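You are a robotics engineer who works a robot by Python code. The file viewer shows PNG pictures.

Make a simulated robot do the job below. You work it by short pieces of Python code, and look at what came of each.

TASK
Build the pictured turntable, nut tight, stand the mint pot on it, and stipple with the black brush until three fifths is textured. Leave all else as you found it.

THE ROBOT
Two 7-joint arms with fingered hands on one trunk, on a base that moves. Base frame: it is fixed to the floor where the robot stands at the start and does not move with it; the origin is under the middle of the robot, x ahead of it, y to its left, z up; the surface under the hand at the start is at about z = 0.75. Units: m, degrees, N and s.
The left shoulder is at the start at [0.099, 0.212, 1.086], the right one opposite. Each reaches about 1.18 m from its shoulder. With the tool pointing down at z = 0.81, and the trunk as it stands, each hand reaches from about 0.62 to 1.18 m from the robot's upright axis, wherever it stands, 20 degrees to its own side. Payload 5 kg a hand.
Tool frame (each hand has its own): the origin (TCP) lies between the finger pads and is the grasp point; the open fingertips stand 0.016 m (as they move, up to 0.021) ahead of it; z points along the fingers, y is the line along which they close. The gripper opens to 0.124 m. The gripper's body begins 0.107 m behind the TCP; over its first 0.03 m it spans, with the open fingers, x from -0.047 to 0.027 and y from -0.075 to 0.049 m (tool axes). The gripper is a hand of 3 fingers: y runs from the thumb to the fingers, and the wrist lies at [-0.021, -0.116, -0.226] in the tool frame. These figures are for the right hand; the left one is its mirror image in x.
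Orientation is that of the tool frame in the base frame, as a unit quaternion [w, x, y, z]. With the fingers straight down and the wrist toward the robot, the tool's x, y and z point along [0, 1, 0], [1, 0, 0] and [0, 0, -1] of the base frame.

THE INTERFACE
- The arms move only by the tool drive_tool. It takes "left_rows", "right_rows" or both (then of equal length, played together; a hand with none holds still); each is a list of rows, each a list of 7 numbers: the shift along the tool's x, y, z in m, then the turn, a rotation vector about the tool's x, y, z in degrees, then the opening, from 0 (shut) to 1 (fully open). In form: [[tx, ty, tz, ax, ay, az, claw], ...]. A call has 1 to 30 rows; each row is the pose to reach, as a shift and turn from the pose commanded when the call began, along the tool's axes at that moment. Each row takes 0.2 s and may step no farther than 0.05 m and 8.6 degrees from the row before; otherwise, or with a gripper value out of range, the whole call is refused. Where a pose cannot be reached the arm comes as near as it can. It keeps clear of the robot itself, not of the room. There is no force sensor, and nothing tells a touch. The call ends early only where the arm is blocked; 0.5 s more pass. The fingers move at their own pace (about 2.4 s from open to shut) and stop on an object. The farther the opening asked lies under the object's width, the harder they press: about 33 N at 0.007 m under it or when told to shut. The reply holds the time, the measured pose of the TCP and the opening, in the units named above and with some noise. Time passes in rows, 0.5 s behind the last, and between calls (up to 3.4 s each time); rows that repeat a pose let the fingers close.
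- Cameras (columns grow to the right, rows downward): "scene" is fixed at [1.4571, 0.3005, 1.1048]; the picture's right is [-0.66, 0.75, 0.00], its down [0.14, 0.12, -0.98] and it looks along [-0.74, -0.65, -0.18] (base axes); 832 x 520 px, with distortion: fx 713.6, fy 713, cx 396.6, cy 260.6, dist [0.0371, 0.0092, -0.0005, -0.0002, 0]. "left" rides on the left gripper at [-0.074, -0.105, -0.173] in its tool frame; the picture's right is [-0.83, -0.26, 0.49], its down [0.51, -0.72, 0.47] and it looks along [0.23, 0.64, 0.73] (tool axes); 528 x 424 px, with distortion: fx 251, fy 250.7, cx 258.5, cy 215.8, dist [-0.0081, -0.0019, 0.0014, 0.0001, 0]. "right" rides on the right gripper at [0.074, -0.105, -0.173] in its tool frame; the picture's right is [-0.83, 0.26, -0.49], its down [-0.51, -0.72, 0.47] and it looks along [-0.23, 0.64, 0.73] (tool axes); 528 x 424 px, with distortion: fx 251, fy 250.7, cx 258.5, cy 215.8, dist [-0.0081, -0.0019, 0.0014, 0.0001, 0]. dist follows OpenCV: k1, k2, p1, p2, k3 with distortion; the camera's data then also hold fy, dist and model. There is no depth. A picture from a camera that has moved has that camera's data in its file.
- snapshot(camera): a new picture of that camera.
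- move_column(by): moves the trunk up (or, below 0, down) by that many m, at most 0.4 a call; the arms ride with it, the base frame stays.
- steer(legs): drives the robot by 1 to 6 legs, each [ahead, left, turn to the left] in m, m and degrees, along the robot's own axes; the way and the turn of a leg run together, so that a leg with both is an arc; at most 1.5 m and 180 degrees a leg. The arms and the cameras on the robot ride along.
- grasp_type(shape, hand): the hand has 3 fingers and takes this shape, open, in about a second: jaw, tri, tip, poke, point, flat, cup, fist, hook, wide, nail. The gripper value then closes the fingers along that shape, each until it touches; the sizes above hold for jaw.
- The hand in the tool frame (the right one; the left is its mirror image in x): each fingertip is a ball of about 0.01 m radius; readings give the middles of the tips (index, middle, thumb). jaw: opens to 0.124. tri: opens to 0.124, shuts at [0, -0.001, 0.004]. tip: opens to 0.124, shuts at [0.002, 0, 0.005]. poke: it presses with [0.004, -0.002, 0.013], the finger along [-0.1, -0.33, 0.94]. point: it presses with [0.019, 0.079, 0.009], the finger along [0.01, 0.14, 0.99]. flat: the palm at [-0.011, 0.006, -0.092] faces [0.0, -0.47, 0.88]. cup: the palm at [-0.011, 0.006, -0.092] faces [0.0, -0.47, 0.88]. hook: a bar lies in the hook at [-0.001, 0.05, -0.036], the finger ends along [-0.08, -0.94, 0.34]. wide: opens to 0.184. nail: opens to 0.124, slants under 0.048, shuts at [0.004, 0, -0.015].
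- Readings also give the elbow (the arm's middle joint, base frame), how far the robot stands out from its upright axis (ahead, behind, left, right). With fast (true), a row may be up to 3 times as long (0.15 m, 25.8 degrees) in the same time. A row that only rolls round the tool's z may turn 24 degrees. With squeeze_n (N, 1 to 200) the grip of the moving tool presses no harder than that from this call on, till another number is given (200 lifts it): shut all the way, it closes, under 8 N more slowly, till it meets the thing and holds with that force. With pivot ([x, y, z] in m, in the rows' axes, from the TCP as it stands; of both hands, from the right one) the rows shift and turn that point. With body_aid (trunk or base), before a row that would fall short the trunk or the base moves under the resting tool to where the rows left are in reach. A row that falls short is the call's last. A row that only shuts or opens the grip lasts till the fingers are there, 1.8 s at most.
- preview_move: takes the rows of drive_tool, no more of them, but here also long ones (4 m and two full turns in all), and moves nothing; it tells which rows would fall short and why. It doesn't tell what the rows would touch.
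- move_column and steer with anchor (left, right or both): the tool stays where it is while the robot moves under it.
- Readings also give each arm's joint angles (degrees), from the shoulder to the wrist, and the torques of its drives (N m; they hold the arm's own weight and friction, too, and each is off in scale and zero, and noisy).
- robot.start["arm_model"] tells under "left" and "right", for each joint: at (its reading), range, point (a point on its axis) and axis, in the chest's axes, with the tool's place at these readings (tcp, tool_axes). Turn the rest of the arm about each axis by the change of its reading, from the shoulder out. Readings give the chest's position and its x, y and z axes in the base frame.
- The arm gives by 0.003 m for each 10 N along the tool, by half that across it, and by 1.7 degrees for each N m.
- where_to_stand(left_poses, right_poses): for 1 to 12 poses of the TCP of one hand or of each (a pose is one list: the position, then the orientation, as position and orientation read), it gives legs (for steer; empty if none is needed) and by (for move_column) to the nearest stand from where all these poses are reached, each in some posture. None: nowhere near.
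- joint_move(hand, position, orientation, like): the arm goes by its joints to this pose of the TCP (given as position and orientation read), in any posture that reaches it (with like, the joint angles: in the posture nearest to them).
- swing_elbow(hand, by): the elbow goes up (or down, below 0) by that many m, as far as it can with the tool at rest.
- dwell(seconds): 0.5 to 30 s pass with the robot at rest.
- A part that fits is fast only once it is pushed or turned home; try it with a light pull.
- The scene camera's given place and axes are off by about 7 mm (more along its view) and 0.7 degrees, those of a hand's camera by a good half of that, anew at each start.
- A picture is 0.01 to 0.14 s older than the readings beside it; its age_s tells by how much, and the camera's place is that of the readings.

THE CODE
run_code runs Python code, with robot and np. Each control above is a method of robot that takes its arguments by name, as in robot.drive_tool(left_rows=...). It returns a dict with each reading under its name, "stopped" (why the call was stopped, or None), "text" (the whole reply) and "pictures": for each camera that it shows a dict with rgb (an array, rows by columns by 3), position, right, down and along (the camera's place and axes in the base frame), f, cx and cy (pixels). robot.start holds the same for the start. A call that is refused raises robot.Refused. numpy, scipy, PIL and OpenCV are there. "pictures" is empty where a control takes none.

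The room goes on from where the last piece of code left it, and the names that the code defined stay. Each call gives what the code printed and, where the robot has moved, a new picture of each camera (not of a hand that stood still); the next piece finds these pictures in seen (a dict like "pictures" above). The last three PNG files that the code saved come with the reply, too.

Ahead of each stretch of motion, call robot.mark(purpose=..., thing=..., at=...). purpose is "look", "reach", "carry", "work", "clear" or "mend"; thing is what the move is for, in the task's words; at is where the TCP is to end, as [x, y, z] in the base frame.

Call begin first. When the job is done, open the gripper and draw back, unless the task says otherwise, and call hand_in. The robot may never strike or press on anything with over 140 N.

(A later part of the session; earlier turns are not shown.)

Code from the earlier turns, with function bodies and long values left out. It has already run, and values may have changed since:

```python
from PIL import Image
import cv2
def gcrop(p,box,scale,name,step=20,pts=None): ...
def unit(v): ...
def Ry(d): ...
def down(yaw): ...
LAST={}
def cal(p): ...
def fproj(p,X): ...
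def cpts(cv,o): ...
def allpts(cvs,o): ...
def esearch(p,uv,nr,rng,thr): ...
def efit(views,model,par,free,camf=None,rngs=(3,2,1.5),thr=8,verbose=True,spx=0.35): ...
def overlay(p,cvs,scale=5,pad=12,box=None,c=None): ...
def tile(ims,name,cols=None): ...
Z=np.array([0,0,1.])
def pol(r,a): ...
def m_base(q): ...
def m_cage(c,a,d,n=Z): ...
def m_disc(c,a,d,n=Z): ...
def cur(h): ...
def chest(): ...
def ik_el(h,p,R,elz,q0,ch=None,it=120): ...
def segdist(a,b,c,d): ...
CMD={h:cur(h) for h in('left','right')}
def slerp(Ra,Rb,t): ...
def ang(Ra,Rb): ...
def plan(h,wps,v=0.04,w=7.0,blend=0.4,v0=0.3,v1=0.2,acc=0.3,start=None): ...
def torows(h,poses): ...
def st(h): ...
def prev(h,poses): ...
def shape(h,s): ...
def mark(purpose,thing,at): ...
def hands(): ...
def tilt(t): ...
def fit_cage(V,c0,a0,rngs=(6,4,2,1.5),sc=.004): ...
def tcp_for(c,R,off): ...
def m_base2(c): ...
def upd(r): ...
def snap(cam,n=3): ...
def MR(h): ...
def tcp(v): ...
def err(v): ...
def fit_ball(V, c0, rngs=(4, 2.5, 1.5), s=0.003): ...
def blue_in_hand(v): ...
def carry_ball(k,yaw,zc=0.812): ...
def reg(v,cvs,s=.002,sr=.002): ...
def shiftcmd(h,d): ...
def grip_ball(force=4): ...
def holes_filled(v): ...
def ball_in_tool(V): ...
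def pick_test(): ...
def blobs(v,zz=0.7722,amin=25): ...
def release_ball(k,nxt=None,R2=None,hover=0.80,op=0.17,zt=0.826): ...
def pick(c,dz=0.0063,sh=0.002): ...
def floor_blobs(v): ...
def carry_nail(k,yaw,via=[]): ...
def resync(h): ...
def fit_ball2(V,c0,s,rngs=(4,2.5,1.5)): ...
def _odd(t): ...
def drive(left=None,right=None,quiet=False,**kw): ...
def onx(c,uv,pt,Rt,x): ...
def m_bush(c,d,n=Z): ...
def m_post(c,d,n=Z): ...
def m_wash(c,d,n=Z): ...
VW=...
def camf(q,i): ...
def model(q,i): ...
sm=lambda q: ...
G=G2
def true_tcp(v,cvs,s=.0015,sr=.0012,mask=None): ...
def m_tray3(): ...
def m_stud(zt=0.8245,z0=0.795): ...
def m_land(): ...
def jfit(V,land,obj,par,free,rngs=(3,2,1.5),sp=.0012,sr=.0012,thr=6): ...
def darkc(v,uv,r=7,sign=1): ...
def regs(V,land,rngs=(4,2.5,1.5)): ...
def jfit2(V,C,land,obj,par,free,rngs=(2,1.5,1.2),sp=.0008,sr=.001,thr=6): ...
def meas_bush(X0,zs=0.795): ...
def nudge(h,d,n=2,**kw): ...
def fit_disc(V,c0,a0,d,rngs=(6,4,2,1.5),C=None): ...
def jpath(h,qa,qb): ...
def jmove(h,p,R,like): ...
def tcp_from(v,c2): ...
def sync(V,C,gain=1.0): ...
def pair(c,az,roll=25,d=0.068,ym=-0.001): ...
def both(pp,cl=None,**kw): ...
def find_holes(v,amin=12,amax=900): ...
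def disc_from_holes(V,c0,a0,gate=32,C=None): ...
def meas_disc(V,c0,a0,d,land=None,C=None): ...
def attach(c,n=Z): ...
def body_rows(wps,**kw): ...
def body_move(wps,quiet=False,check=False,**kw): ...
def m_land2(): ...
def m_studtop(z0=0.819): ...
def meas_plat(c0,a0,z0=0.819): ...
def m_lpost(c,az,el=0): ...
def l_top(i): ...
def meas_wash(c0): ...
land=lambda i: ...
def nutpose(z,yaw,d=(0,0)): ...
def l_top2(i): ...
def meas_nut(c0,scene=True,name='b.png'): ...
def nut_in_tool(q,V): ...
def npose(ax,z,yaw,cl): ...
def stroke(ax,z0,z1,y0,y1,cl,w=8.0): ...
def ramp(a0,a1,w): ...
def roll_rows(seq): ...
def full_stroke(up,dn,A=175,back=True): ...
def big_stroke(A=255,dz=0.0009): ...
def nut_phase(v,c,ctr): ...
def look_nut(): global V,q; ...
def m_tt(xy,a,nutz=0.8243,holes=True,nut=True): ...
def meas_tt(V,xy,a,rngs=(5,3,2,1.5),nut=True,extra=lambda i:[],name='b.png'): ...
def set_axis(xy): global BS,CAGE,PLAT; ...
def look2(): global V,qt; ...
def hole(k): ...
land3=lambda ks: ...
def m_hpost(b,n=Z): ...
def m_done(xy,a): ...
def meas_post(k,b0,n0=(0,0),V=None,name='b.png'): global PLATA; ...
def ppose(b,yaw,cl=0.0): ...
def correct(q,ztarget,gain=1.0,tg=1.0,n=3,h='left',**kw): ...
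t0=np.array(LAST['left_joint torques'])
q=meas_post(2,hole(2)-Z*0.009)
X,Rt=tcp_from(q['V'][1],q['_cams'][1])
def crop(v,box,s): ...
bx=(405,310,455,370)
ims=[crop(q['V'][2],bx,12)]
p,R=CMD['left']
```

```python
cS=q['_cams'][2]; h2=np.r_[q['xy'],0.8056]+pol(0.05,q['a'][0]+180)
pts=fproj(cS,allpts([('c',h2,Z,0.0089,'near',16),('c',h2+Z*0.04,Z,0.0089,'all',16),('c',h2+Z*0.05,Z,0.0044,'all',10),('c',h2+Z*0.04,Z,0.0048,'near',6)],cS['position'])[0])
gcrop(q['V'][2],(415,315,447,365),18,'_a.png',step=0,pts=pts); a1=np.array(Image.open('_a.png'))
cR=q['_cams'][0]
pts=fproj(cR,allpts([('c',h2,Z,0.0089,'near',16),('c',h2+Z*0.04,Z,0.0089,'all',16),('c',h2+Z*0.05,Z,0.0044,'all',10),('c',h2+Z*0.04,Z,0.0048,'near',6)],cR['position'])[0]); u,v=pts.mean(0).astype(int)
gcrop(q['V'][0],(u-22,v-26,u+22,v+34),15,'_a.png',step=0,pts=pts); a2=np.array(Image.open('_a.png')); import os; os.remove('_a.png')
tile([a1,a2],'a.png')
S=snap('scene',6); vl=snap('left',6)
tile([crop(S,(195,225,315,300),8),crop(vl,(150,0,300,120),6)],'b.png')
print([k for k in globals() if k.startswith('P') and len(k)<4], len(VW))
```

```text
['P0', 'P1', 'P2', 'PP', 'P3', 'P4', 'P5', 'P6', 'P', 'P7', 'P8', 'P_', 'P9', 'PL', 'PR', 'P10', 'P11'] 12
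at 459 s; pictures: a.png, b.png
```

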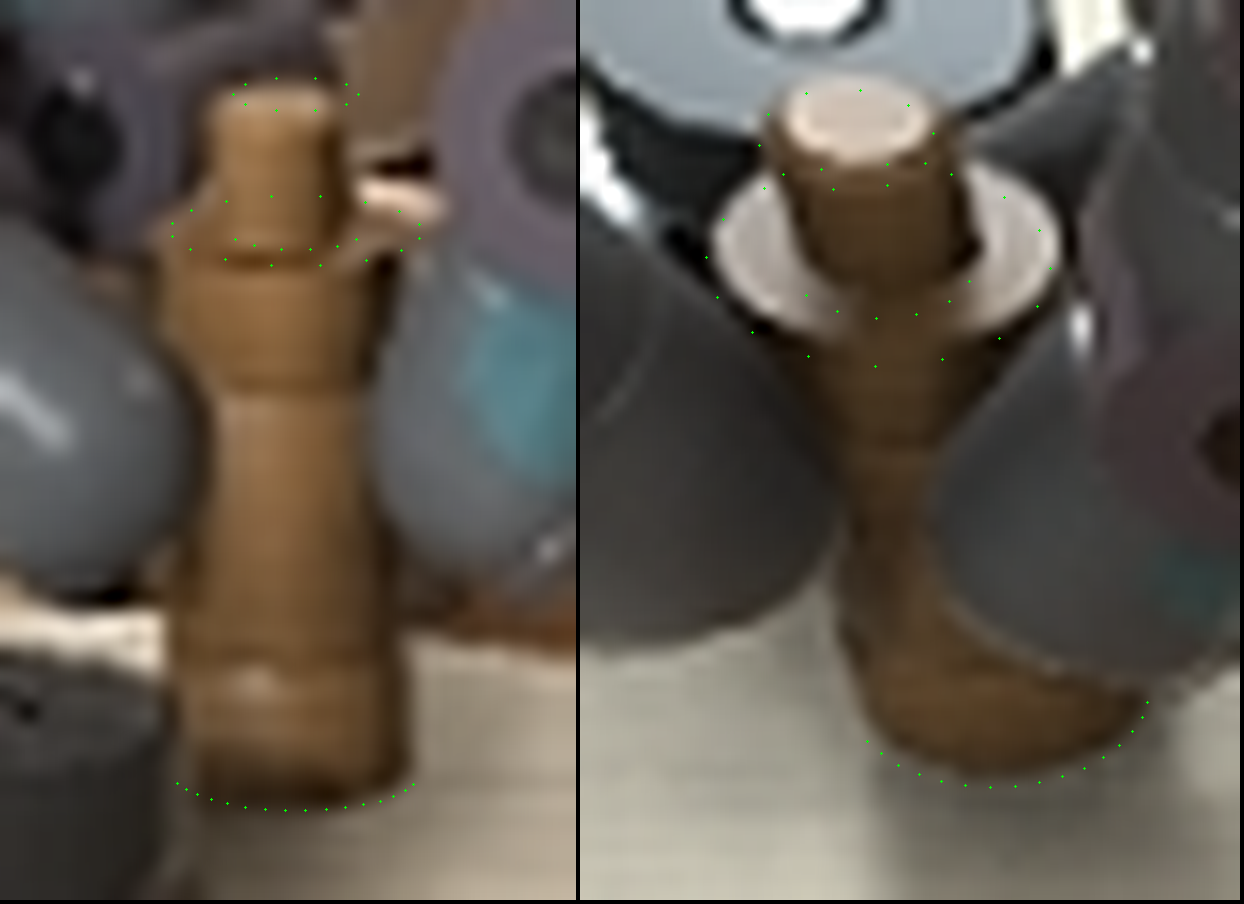

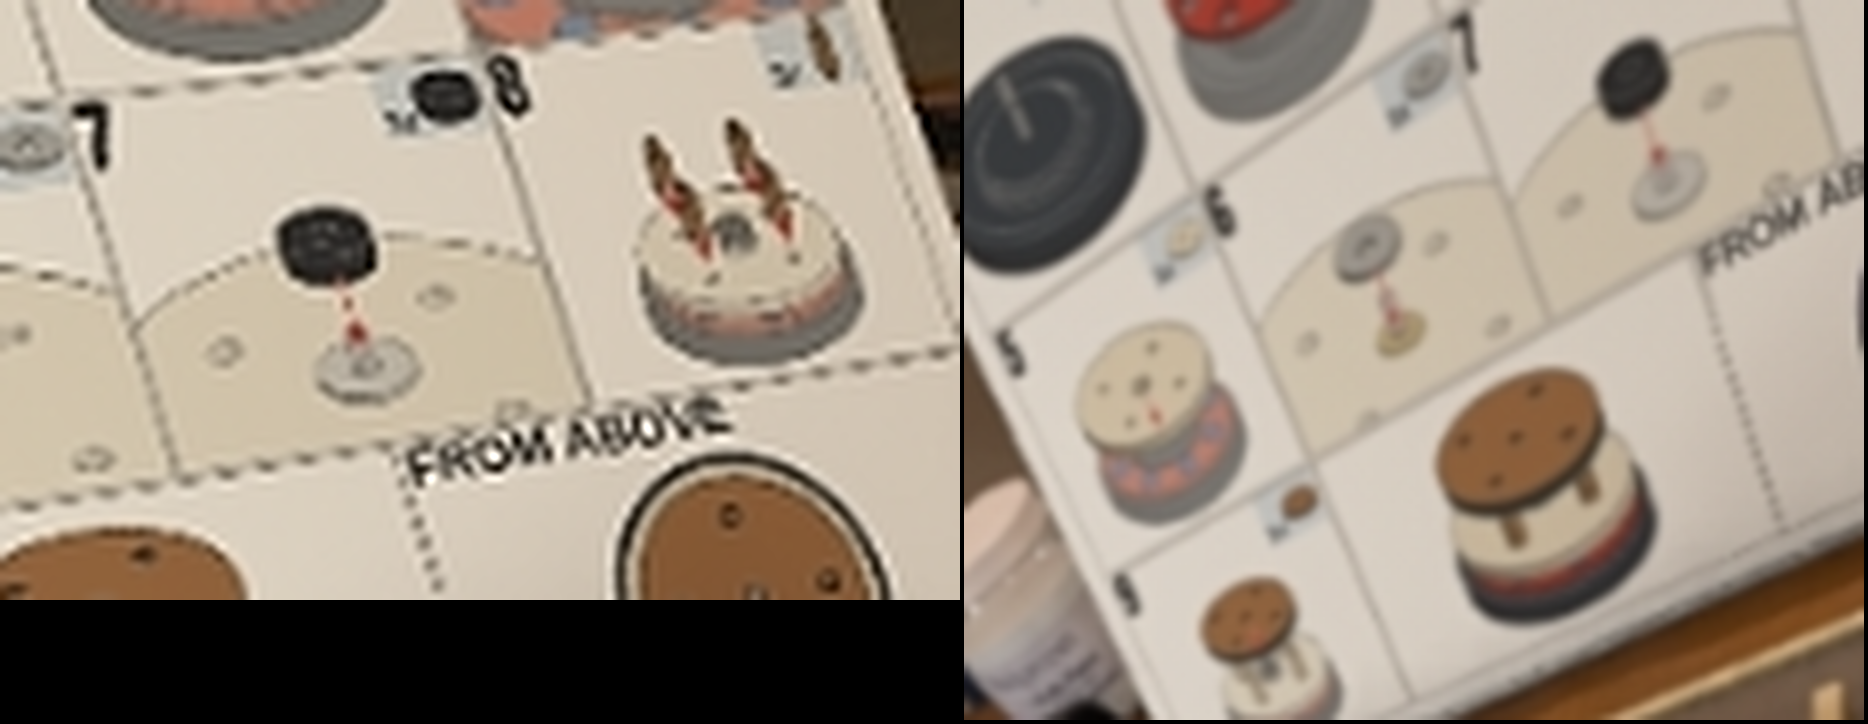

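```python
def m_hpost(b,n=Z):
    b=np.array(b); n=unit(n)
    return [('l',b+n*0.0115,b+n*0.018,0.0089,4),('l',b+n*0.022,b+n*0.038,0.0089,6),('l',b+n*0.042,b+n*0.0485,0.0089,3),('l',b+n*0.002,b+n*0.007,0.0048,3),('l',b+n*0.053,b+n*0.058,0.0048,3),('c',b+n*0.010,n,0.0089,'near',10),('c',b+n*0.0003,n,0.004,'near',6),('c',b+n*0.060,n,0.004,'far',8),('c',b+n*0.050,n,0.0089,'far',8)]
mark('work','post',CMD['left'][0]-Z*0.01)
nudge('left',(0,0,0.0085),3,squeeze_n=12)
q=meas_post(2,hole(2)+Z*0.003)
X,Rt=tcp_from(q['V'][1],q['_cams'][1]); print('true-cmd',((X-CMD['left'][0])*1000).round(1),'tip in tool',Rt.T@(q['b']-X),LAST['left_fingertips'])
```

```text
fit: [('right', 201, 284, 0.2), ('left', 145, 284, 0.16), ('scene', 245, 284, 0.2)]
axis [ 0.823  -0.2463] a [10.8] pin tip - hole [ 1.1 -0.4  3.1] tilt [1.2 0.5]
true-cmd [ 0.3 -1.7  0.1] tip in tool [0.0007 0.0017 0.0425] [[-0.0119, 0.0111, 0.0057], [0.0121, 0.014, 0.0037], [-0.0002, -0.0145, 0.0039]]
at 460 s; pictures: scene, left, b.png
```

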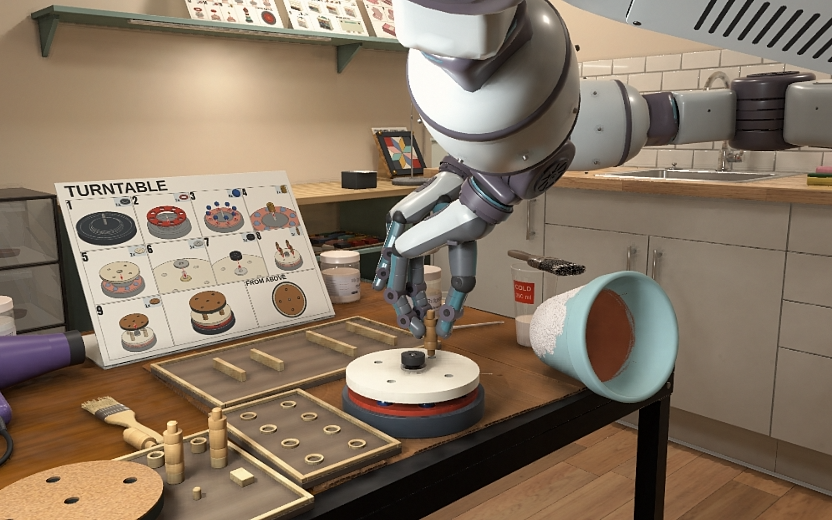

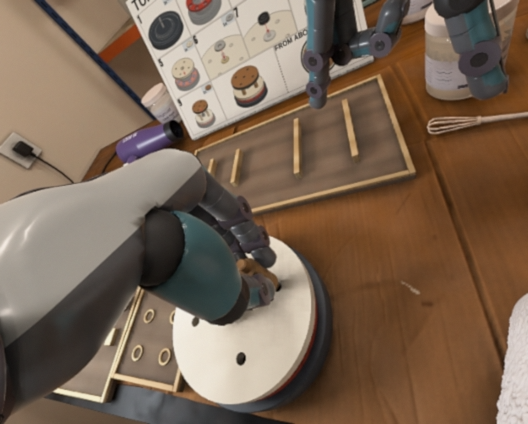

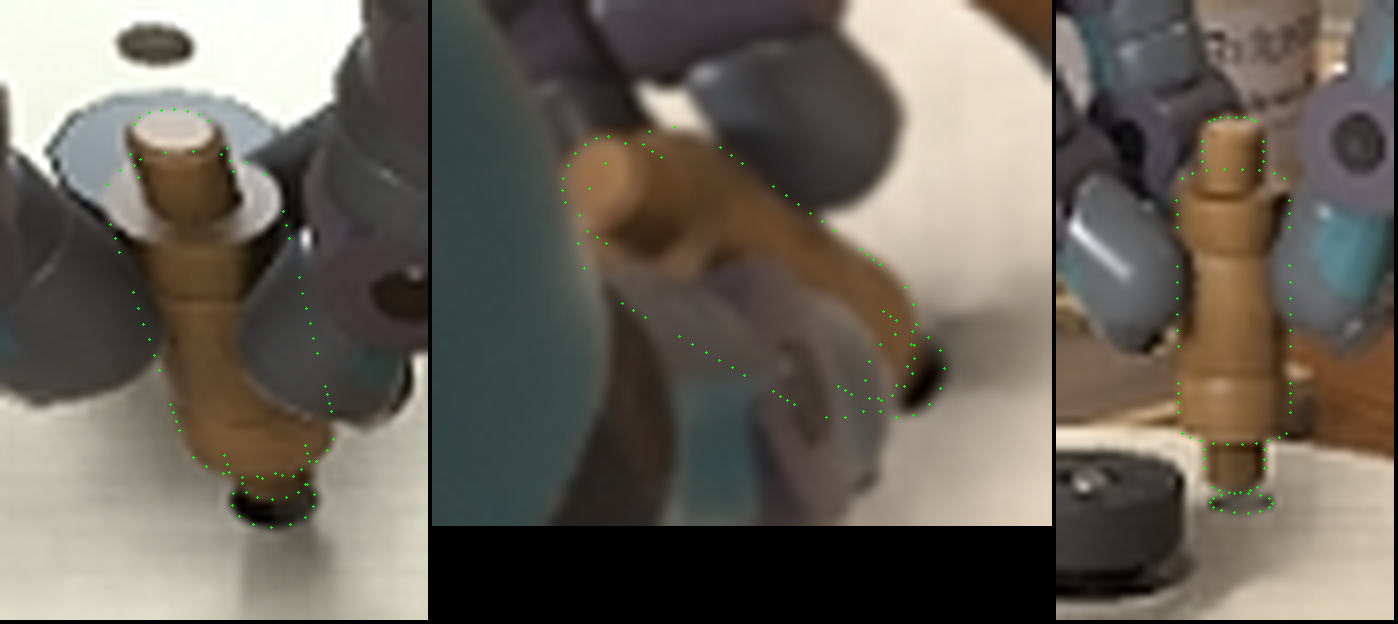

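```python
ob=np.array([0.0007,0.0017,0.0425])
correct(q,0.0005,gain=0.8,n=1); t0=np.array(LAST['left_joint torques'])
nudge('left',(0,0,-0.0055),2)
q=meas_post(2,hole(2)-Z*0.005)
X,Rt=tcp_from(q['V'][1],q['_cams'][1]); print('true-cmd',((X-CMD['left'][0])*1000).round(1),'tip in tool',Rt.T@(q['b']-X),(np.array(LAST['left_joint torques'])-t0).round(1))
```

```text
fit: [('right', 195, 284, 0.26), ('left', 146, 284, 0.27), ('scene', 251, 284, 0.2)]
axis [ 0.8224 -0.2454] a [11.1] pin tip - hole [-0.1  0.2 -4.9] tilt [ 0.4 -0.1]
true-cmd [-0.4 -0.7  0.5] tip in tool [0.0007 0.0019 0.0428] [ 0.1 -1.1 -0.1  0.5 -0.1  0.1 -0. ]
at 462 s; pictures: scene, left, b.png
```

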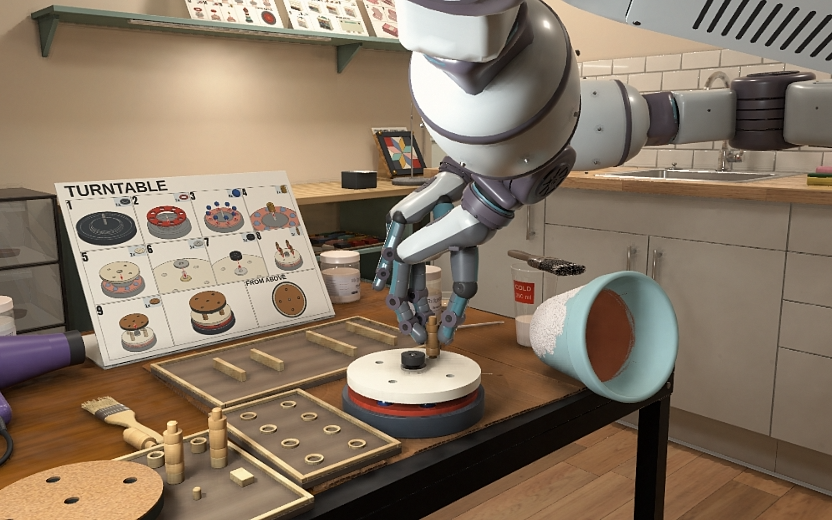

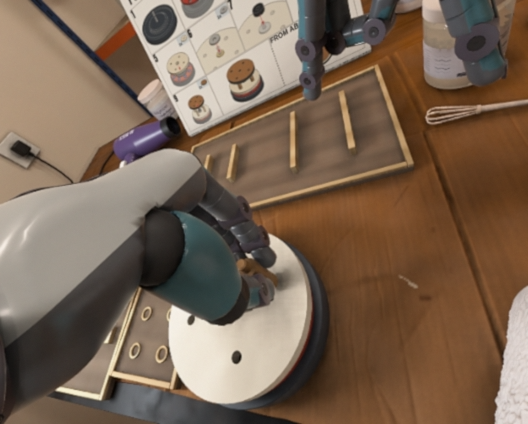

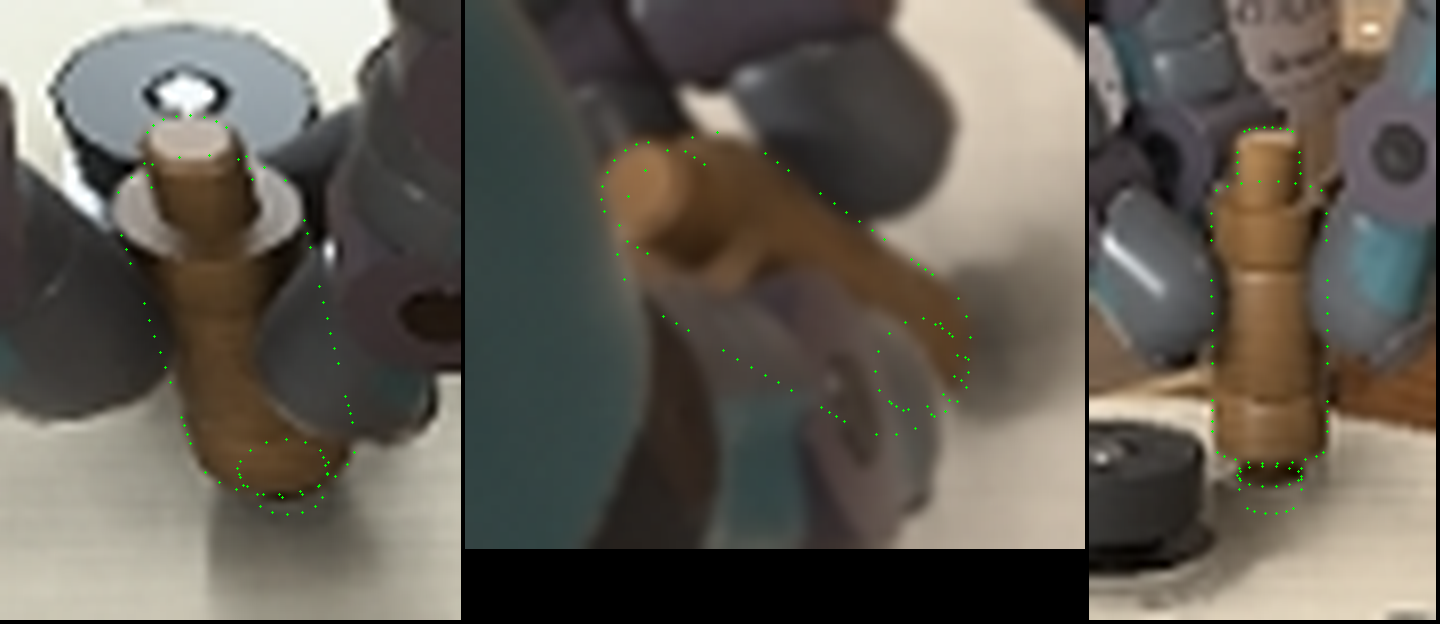

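```python
def rep(q): 
    X,Rt=tcp_from(q['V'][1],q['_cams'][1]); print('true-cmd',((X-CMD['left'][0])*1000).round(1),'tip in tool',Rt.T@(q['b']-X),(np.array(LAST['left_joint torques'])-t0).round(1),LAST['left_fingertips'])
nudge('left',(0,0,-0.006),2); q=meas_post(2,hole(2)-Z*0.0095,name=None); rep(q); qa=q
ims=[crop(q['V'][2],bx,12)]
nudge('left',(0,0,-0.009),4,squeeze_n=27); q=meas_post(2,hole(2)-Z*0.0095); rep(q)
ims.append(crop(q['V'][2],bx,12)); tile(ims,'a.png')
```

```text
fit: [('right', 199, 284, 0.26), ('left', 149, 284, 0.23), ('scene', 242, 284, 0.19)]
axis [ 0.8225 -0.2454] a [11.] pin tip - hole [ -0.    0.3 -10.2] tilt [-0.2 -0.2]
true-cmd [-0.6 -0.6  1. ] tip in tool [0.0011 0.0019 0.0426] [-1.6  0.8 -1.8  0.8  0.2 -0.  -0.1] [[-0.0119, 0.0111, 0.0057], [0.0121, 0.014, 0.0037], [-0.0002, -0.0145, 0.0039]]
fit: [('right', 200, 284, 0.21), ('left', 142, 284, 0.25), ('scene', 230, 284, 0.18)]
axis [ 0.8223 -0.2453] a [11.9] pin tip - hole [  0.    0.2 -10.2] tilt [ 0.  -0.3]
true-cmd [-0.7 -0.9  8.5] tip in tool [0.001  0.0021 0.041 ] [-11.9  -2.1 -10.6   3.8   1.9   0.3  -0.2] [[-0.0119, 0.0095, 0.0038], [0.0138, 0.0142, 0.0037], [-0.0006, -0.0125, 0.0034]]
at 464 s; pictures: scene, left, b.png, a.png
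```

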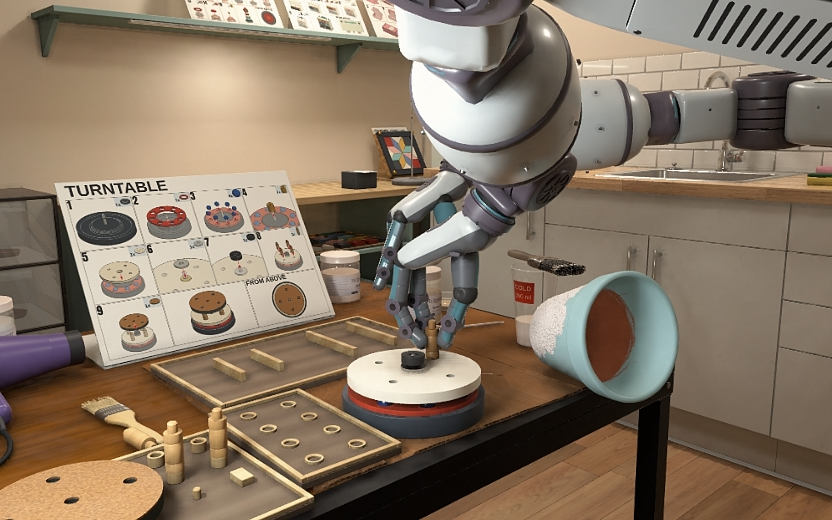

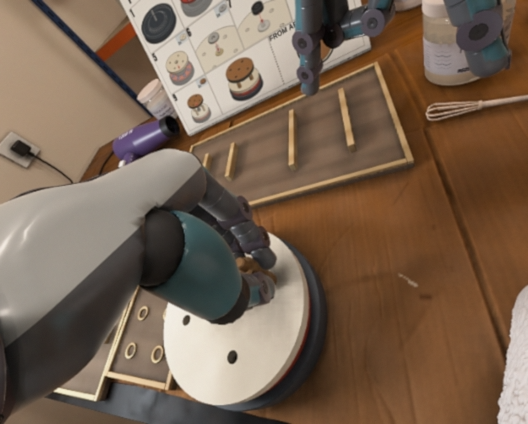

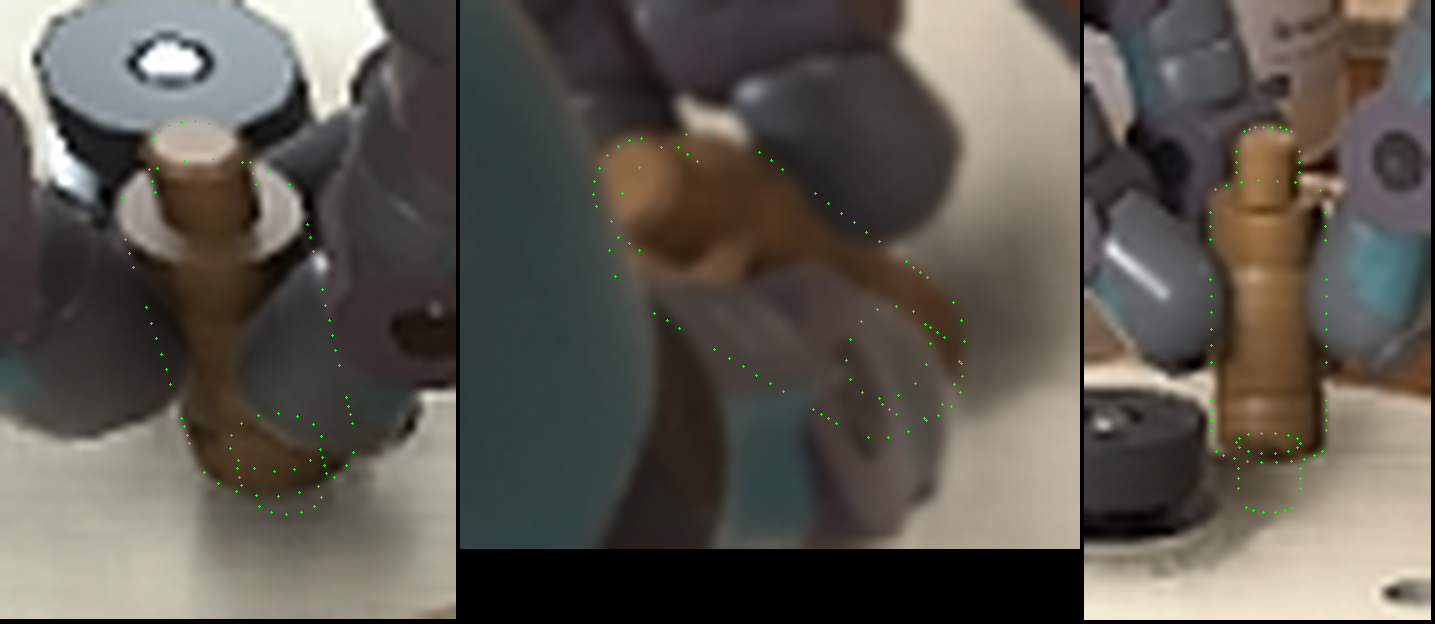

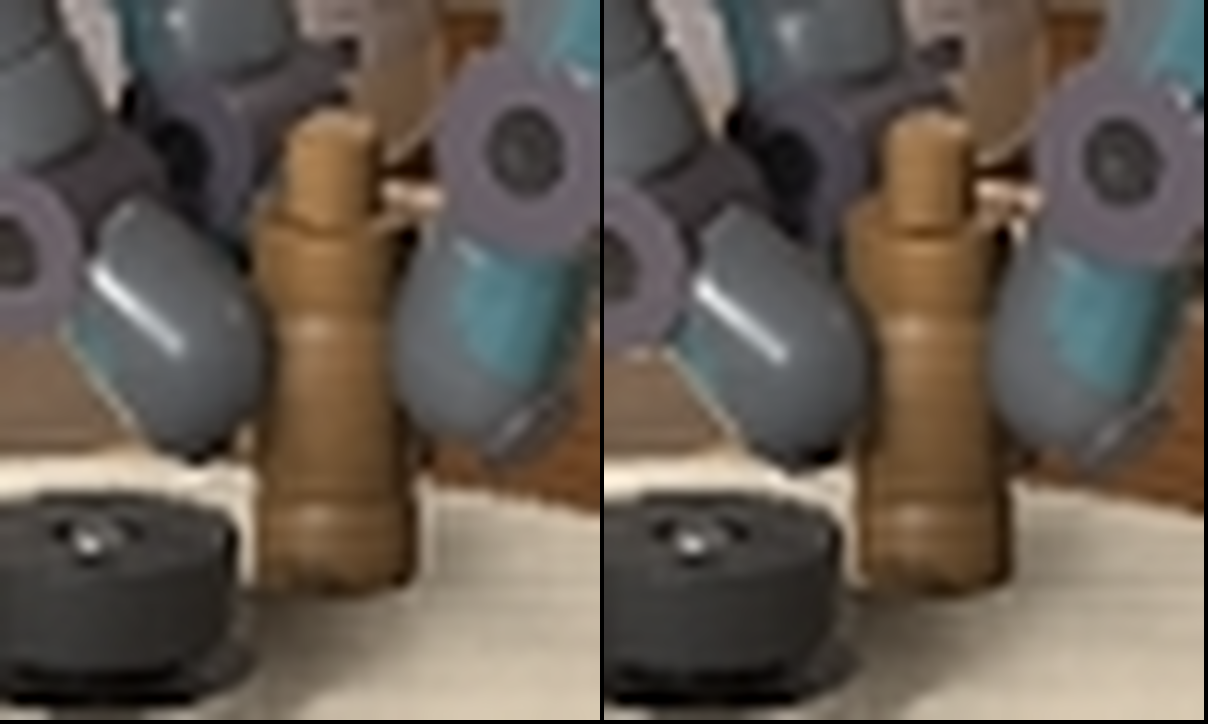

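```python
p,R=CMD['left']
drive(left=[(p+Z*0.004,R,0),(p+Z*0.008,R,0),(p+Z*0.008,R,0.14),(p+Z*0.008,R,0.0),(p+Z*0.008,R,0.0),(p+Z*0.0105,R,0),(p+Z*0.013,R,0)],squeeze_n=2)
q=meas_post(2,hole(2)-Z*0.008); rep(q)
ims.append(crop(q['V'][2],bx,12)); tile(ims,'a.png')
```

```text
t=466.6 left at [ 0.771  -0.251   0.8388] err mm [-1.6  0.6 -2.1] deg [ 0.1  0.2 -0. ] w 0.0082 q [ 146.   19. -116.  108.   62.  -67.  101.] el [1.13 0.05 1.23]
fit: [('right', 206, 284, 0.31), ('left', 141, 284, 0.21), ('scene', 258, 284, 0.16)]
axis [ 0.8232 -0.2451] a [11.] pin tip - hole [ 0.2  0.9 -5.5] tilt [-1.2 -0.9]
true-cmd [-0.1 -0.7 -1.1] tip in tool [0.0017 0.0011 0.0398] [ 0.3  0.7  0.1  0.7  0.1  0.1 -0.1] [[-0.0121, 0.0131, 0.0049], [0.0121, 0.0159, 0.0046], [0.0, -0.015, 0.0034]]
at 467 s; pictures: scene, left, b.png, a.png
```

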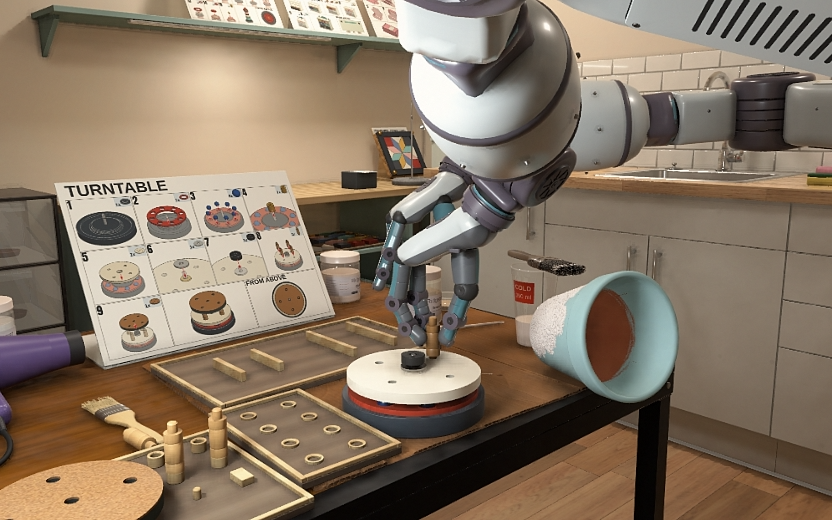

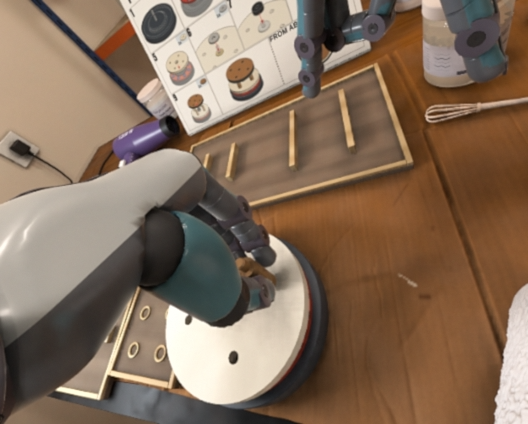

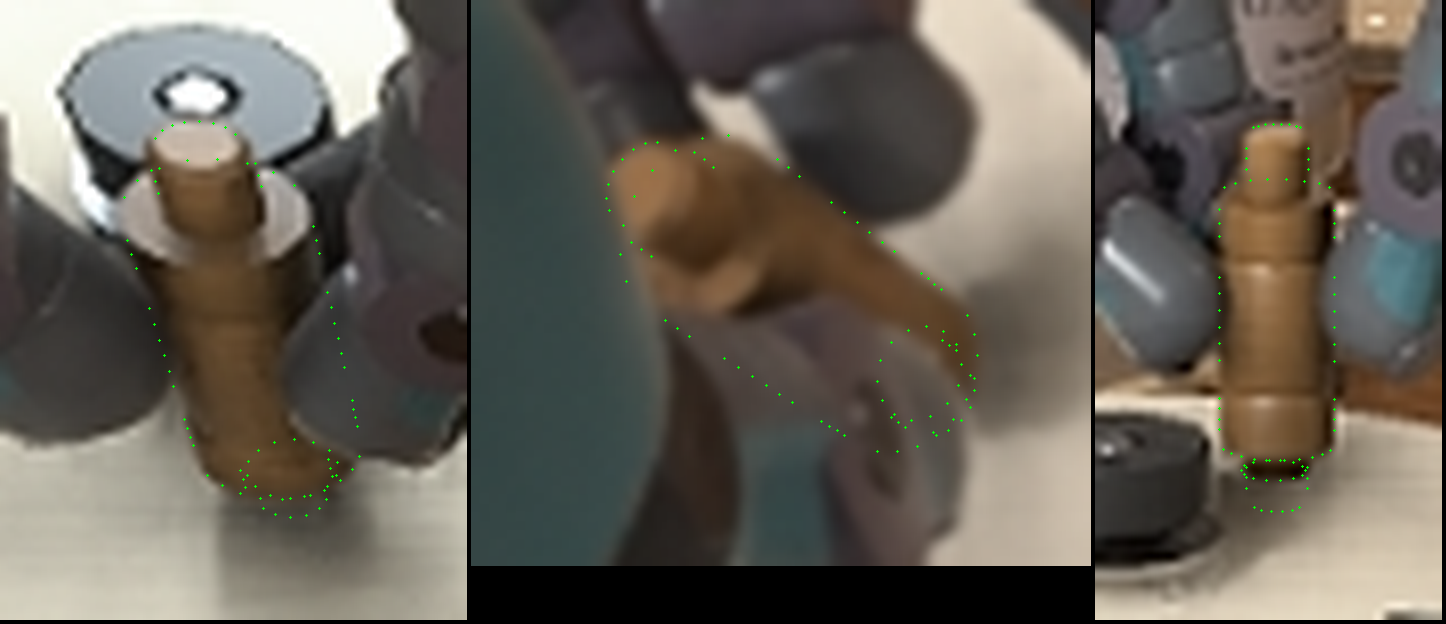

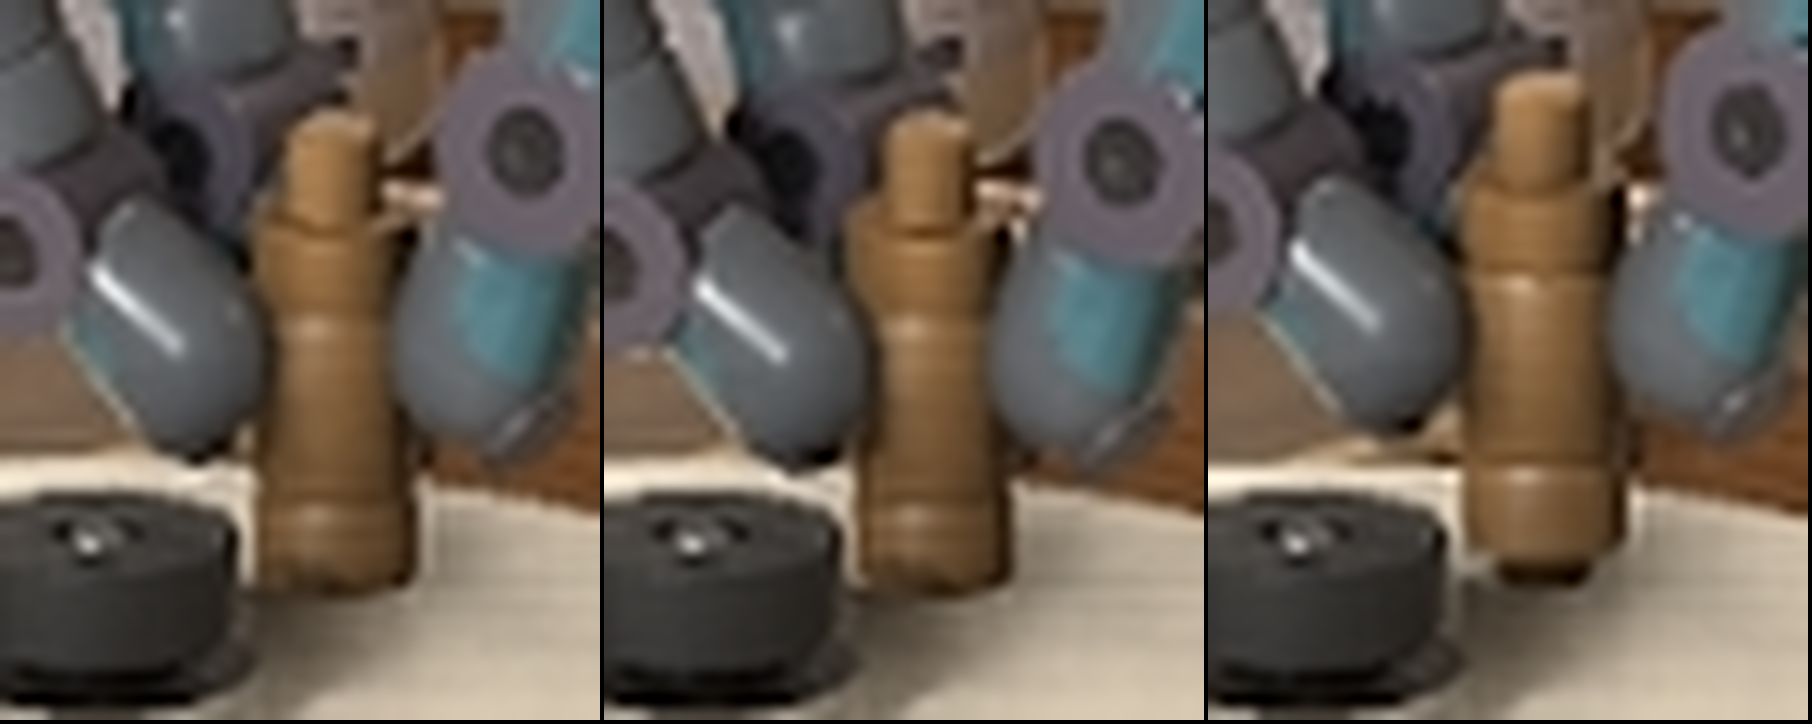

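```python
p,R=CMD['left']
mark('carry','post',p-Z*0.006)
drive(left=[(p-Z*0.003,R,0),(p-Z*0.006,R,0)],squeeze_n=6,quiet=True)
DONE=[2]
p,R=CMD['left']
B_=G['posts'][1]; Rb=down(-96.5); opost=np.array([0.0007,0.0018,0.0]); pb=B_-Rb@opost; pb[2]=0.802
mark('reach','post',pb)
P_=[(p,R,0.25)]+plan('left',[(p+Z*0.065,R,0.25),(pb+Z*0.09+np.array([-0.03,0,0]),Rb,0.25),(pb+Z*0.042,Rb,0.25)],v=0.04,start=(p,R,0.25))
drive(left=P_,squeeze_n=20)
vl=snap('left'); S=snap('scene')
q=regs([vl],lambda i:land3([1,2])+m_tray3()[3:],rngs=(3,2,1.2)); sync([vl],q['_cams'])
P12={'left':vl,'scene':S}; C12=q['_cams'][0]
tile([overlay(vl,land3([1,2]),6,pad=45,c=q['_cams'][0]),overlay(S,land3([1,2]),5,pad=45)],'b.png')
```

```text
t=472.1 left at [ 1.1161 -0.3003  0.8441] err mm [-0.5 -0.5  0.1] deg [-0.1  0.2 -0.2] w 0.0301 q [ 144.   49. -119.   93.   83.  -41.   31.] el [1.31 0.21 1.18]
fit: [('left', 69, 120, 0.18)]
left true-cmd [ 0.1 -1.8 -0.6] [ 0.08  0.15 -0.18]
at 472 s; pictures: scene, left, b.png
```

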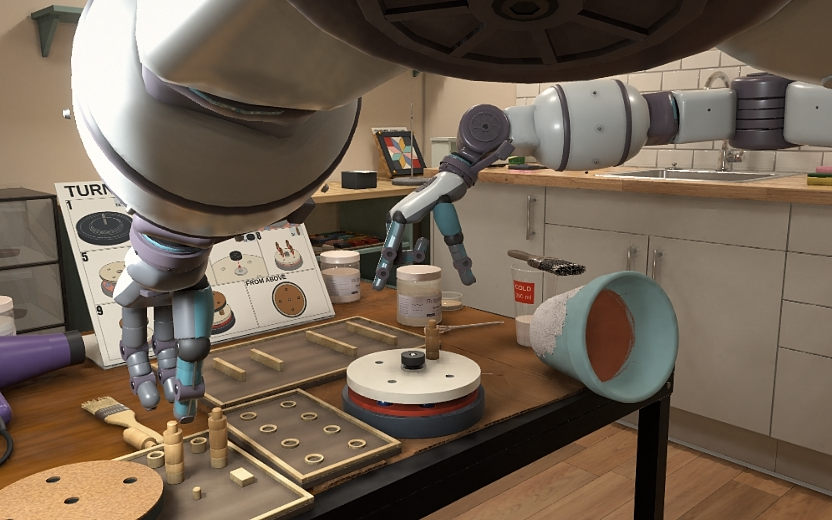

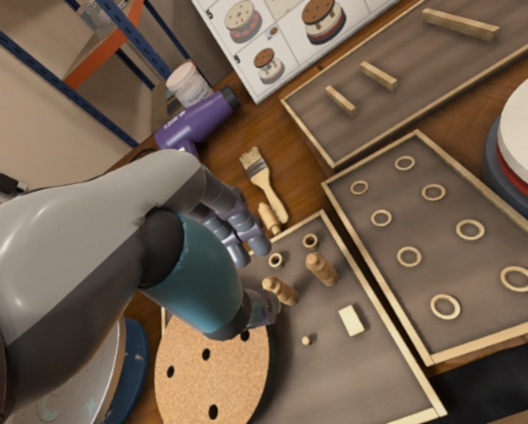

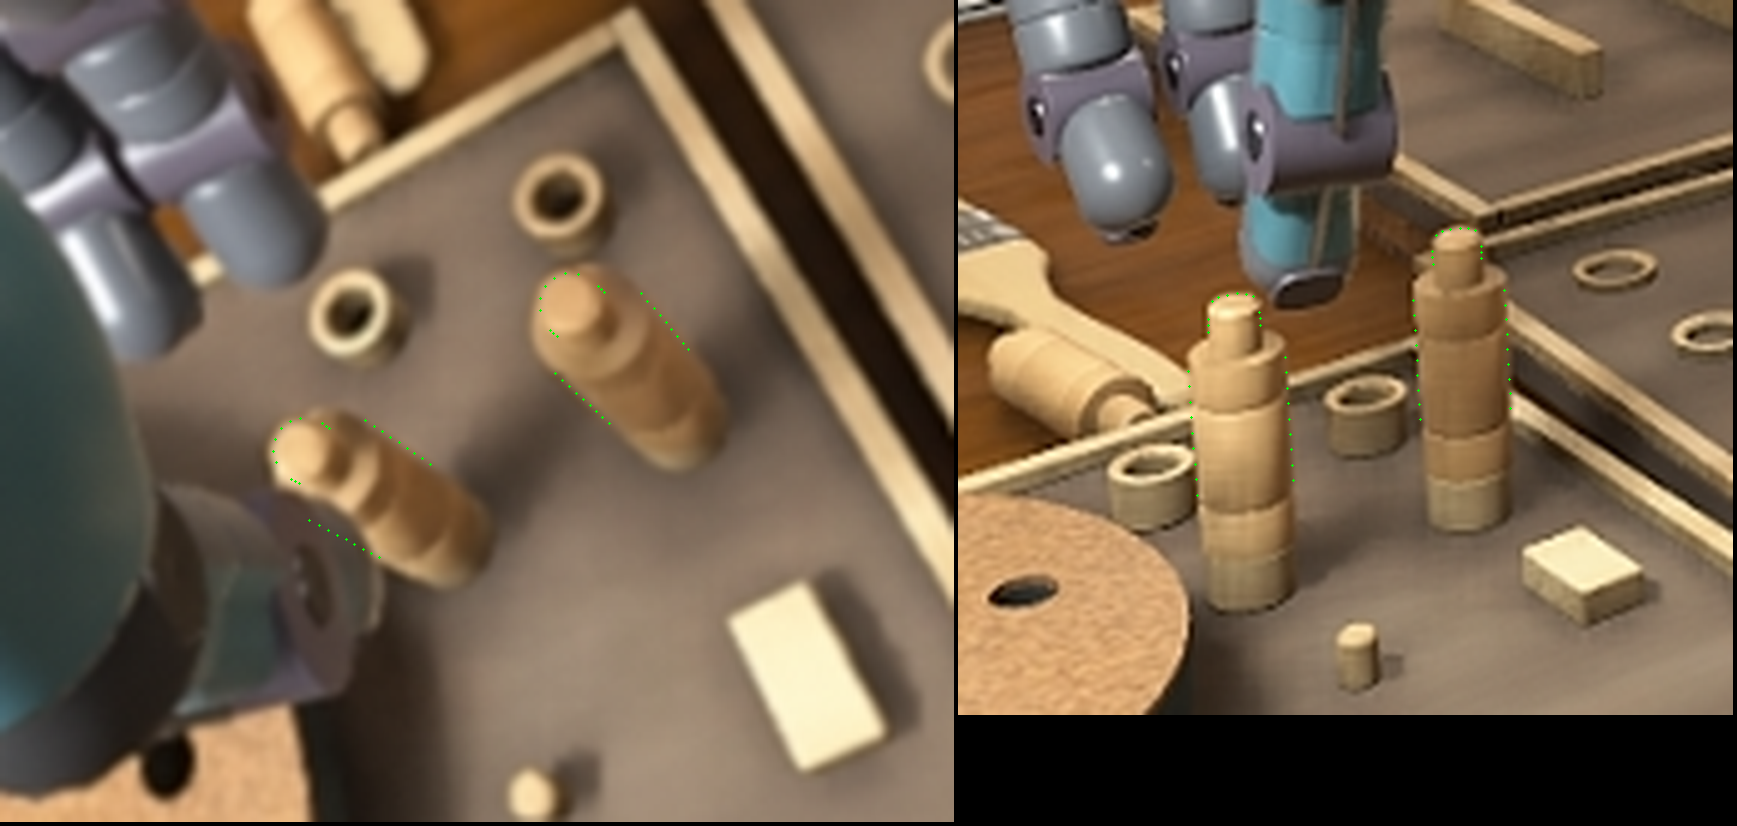

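```python
def pick_post(pp,R):
    drive(left=plan('left',[(pp,R,0.24)],v=0.014)+[(pp,R,0.0)],squeeze_n=12); print(LAST['left_fingertips'])
def carry_post(k,yaw):
    p,R=CMD['left']; tgt=ppose(hole(k)+Z*0.005,yaw)
    mark('carry','post',tgt[0]-Z*0.015)
    PL=plan('left',[(p+Z*0.02,R,0)],v=0.008,v1=1.0)
    PL+=plan('left',[(p+Z*0.115,R,0),ppose(hole(k)+Z*0.065+np.array([0.015,0,0]),yaw),tgt],v=0.04,start=PL[-1])
    drive(left=PL)
    return meas_post(k,hole(k)+Z*0.005)
ob=np.array([0.0007,0.0018,0.0432])
set_axis([0.8232,-0.2455])
pick_post(pb,Rb)
q=carry_post(3,-120)
```

```text
t=475.0 left at [ 1.1156 -0.3011  0.8015] err mm [-1.  -1.3 -0.5] deg [-0.1  0.1 -0.2] w 0.0065 q [ 142.   48. -120.   93.   80.  -38.   33.] el [1.31 0.2  1.16]
[[-0.0118, 0.0099, 0.0051], [0.0117, 0.0154, 0.0059], [-0.0002, -0.0138, 0.0035]]
t=479.0 left at [ 0.8317 -0.2919  0.8535] err mm [-1.3  0.8 -0.3] deg [-0.1  0.1 -0.3] w 0.0061 q [ 143.   31. -115.   98.   84.  -39.   31.] el [1.21 0.1  1.2 ]
fit: [('right', 218, 284, 0.2), ('left', 151, 284, 0.22), ('scene', 247, 284, 0.15)]
axis [ 0.8231 -0.2452] a [10.5] pin tip - hole [ 1.5 -0.3  5.8] tilt [-1.2 -3. ]
at 479 s; pictures: scene, left, b.png
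```

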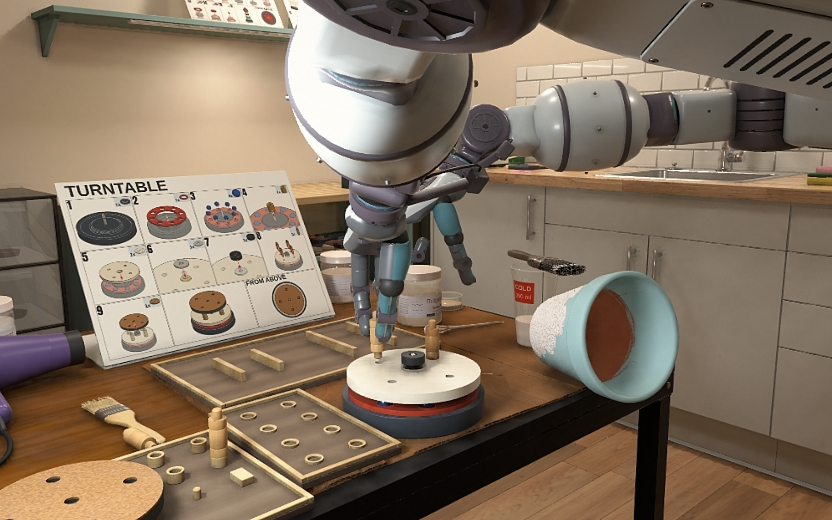

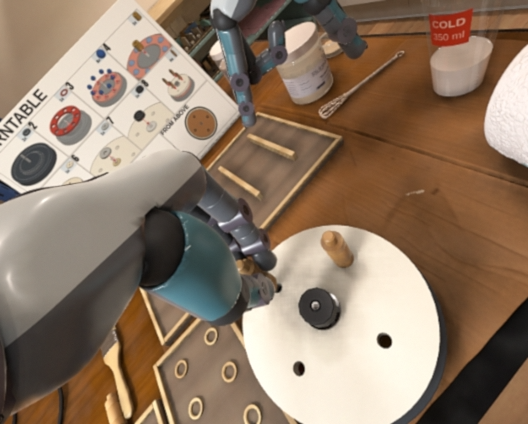

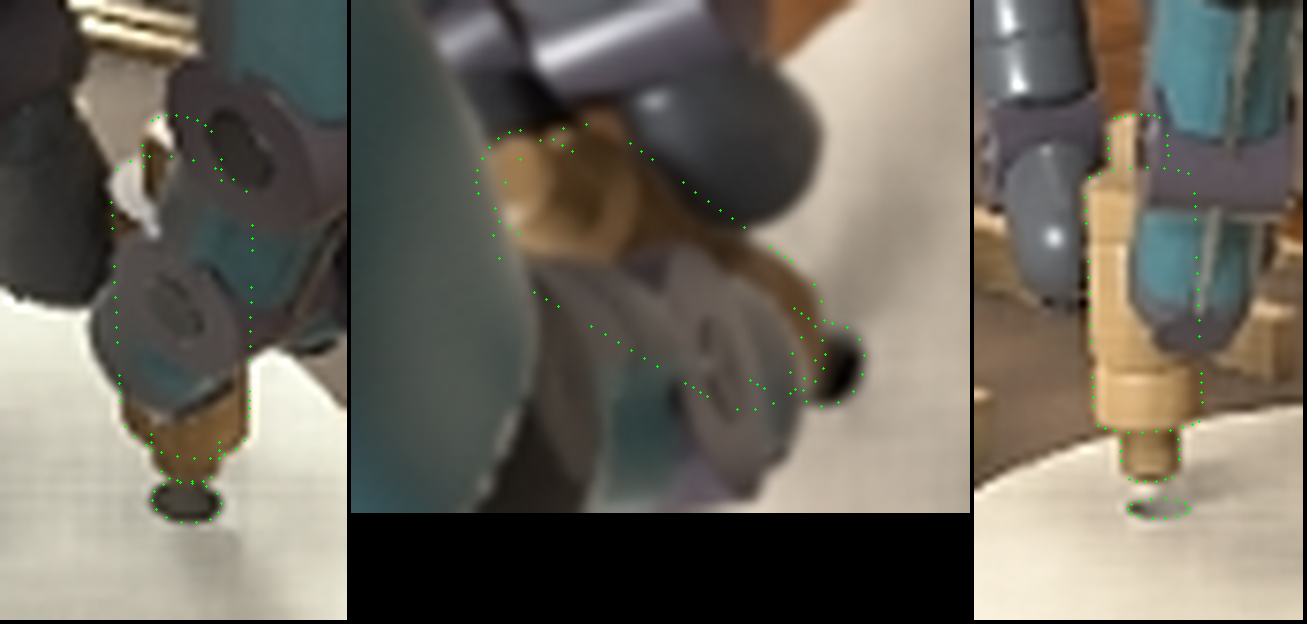

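```python
def insert(k,q,tol=0.0009,tries=3):
    for it in range(tries):
        correct(q,0.0015,gain=0.8,tg=0.9 if it==0 else 0.0,n=2)
        q=meas_post(k,hole(k)+Z*0.0015)
        if np.linalg.norm(q['e'][:2])<tol: break
    else: return q,False
    mark('work','post',CMD['left'][0]-Z*0.013)
    nudge('left',np.r_[-0.5*q['e'][:2],-0.0125-q['e'][2]],5)
    q=meas_post(k,hole(k)-Z*0.0098); X,Rt=tcp_from(q['V'][1],q['_cams'][1]); print('true-cmd',((X-CMD['left'][0])*1000).round(1))
    return q,q['e'][2]<-0.009
q,ok=insert(3,q); print(ok)
```

```text
fit: [('right', 208, 284, 0.23), ('left', 152, 284, 0.25), ('scene', 243, 284, 0.16)]
axis [ 0.823  -0.2452] a [10.6] pin tip - hole [0.7 0.3 1.4] tilt [ 0.3 -0.4]
fit: [('right', 198, 284, 0.28), ('left', 152, 284, 0.31), ('scene', 234, 284, 0.2)]
axis [ 0.8235 -0.2458] a [11.2] pin tip - hole [  0.6  -0.3 -10.1] tilt [-1.5  0.7]
true-cmd [-0.2 -1.2  1. ]
True
at 481 s; pictures: scene, left, b.png
```

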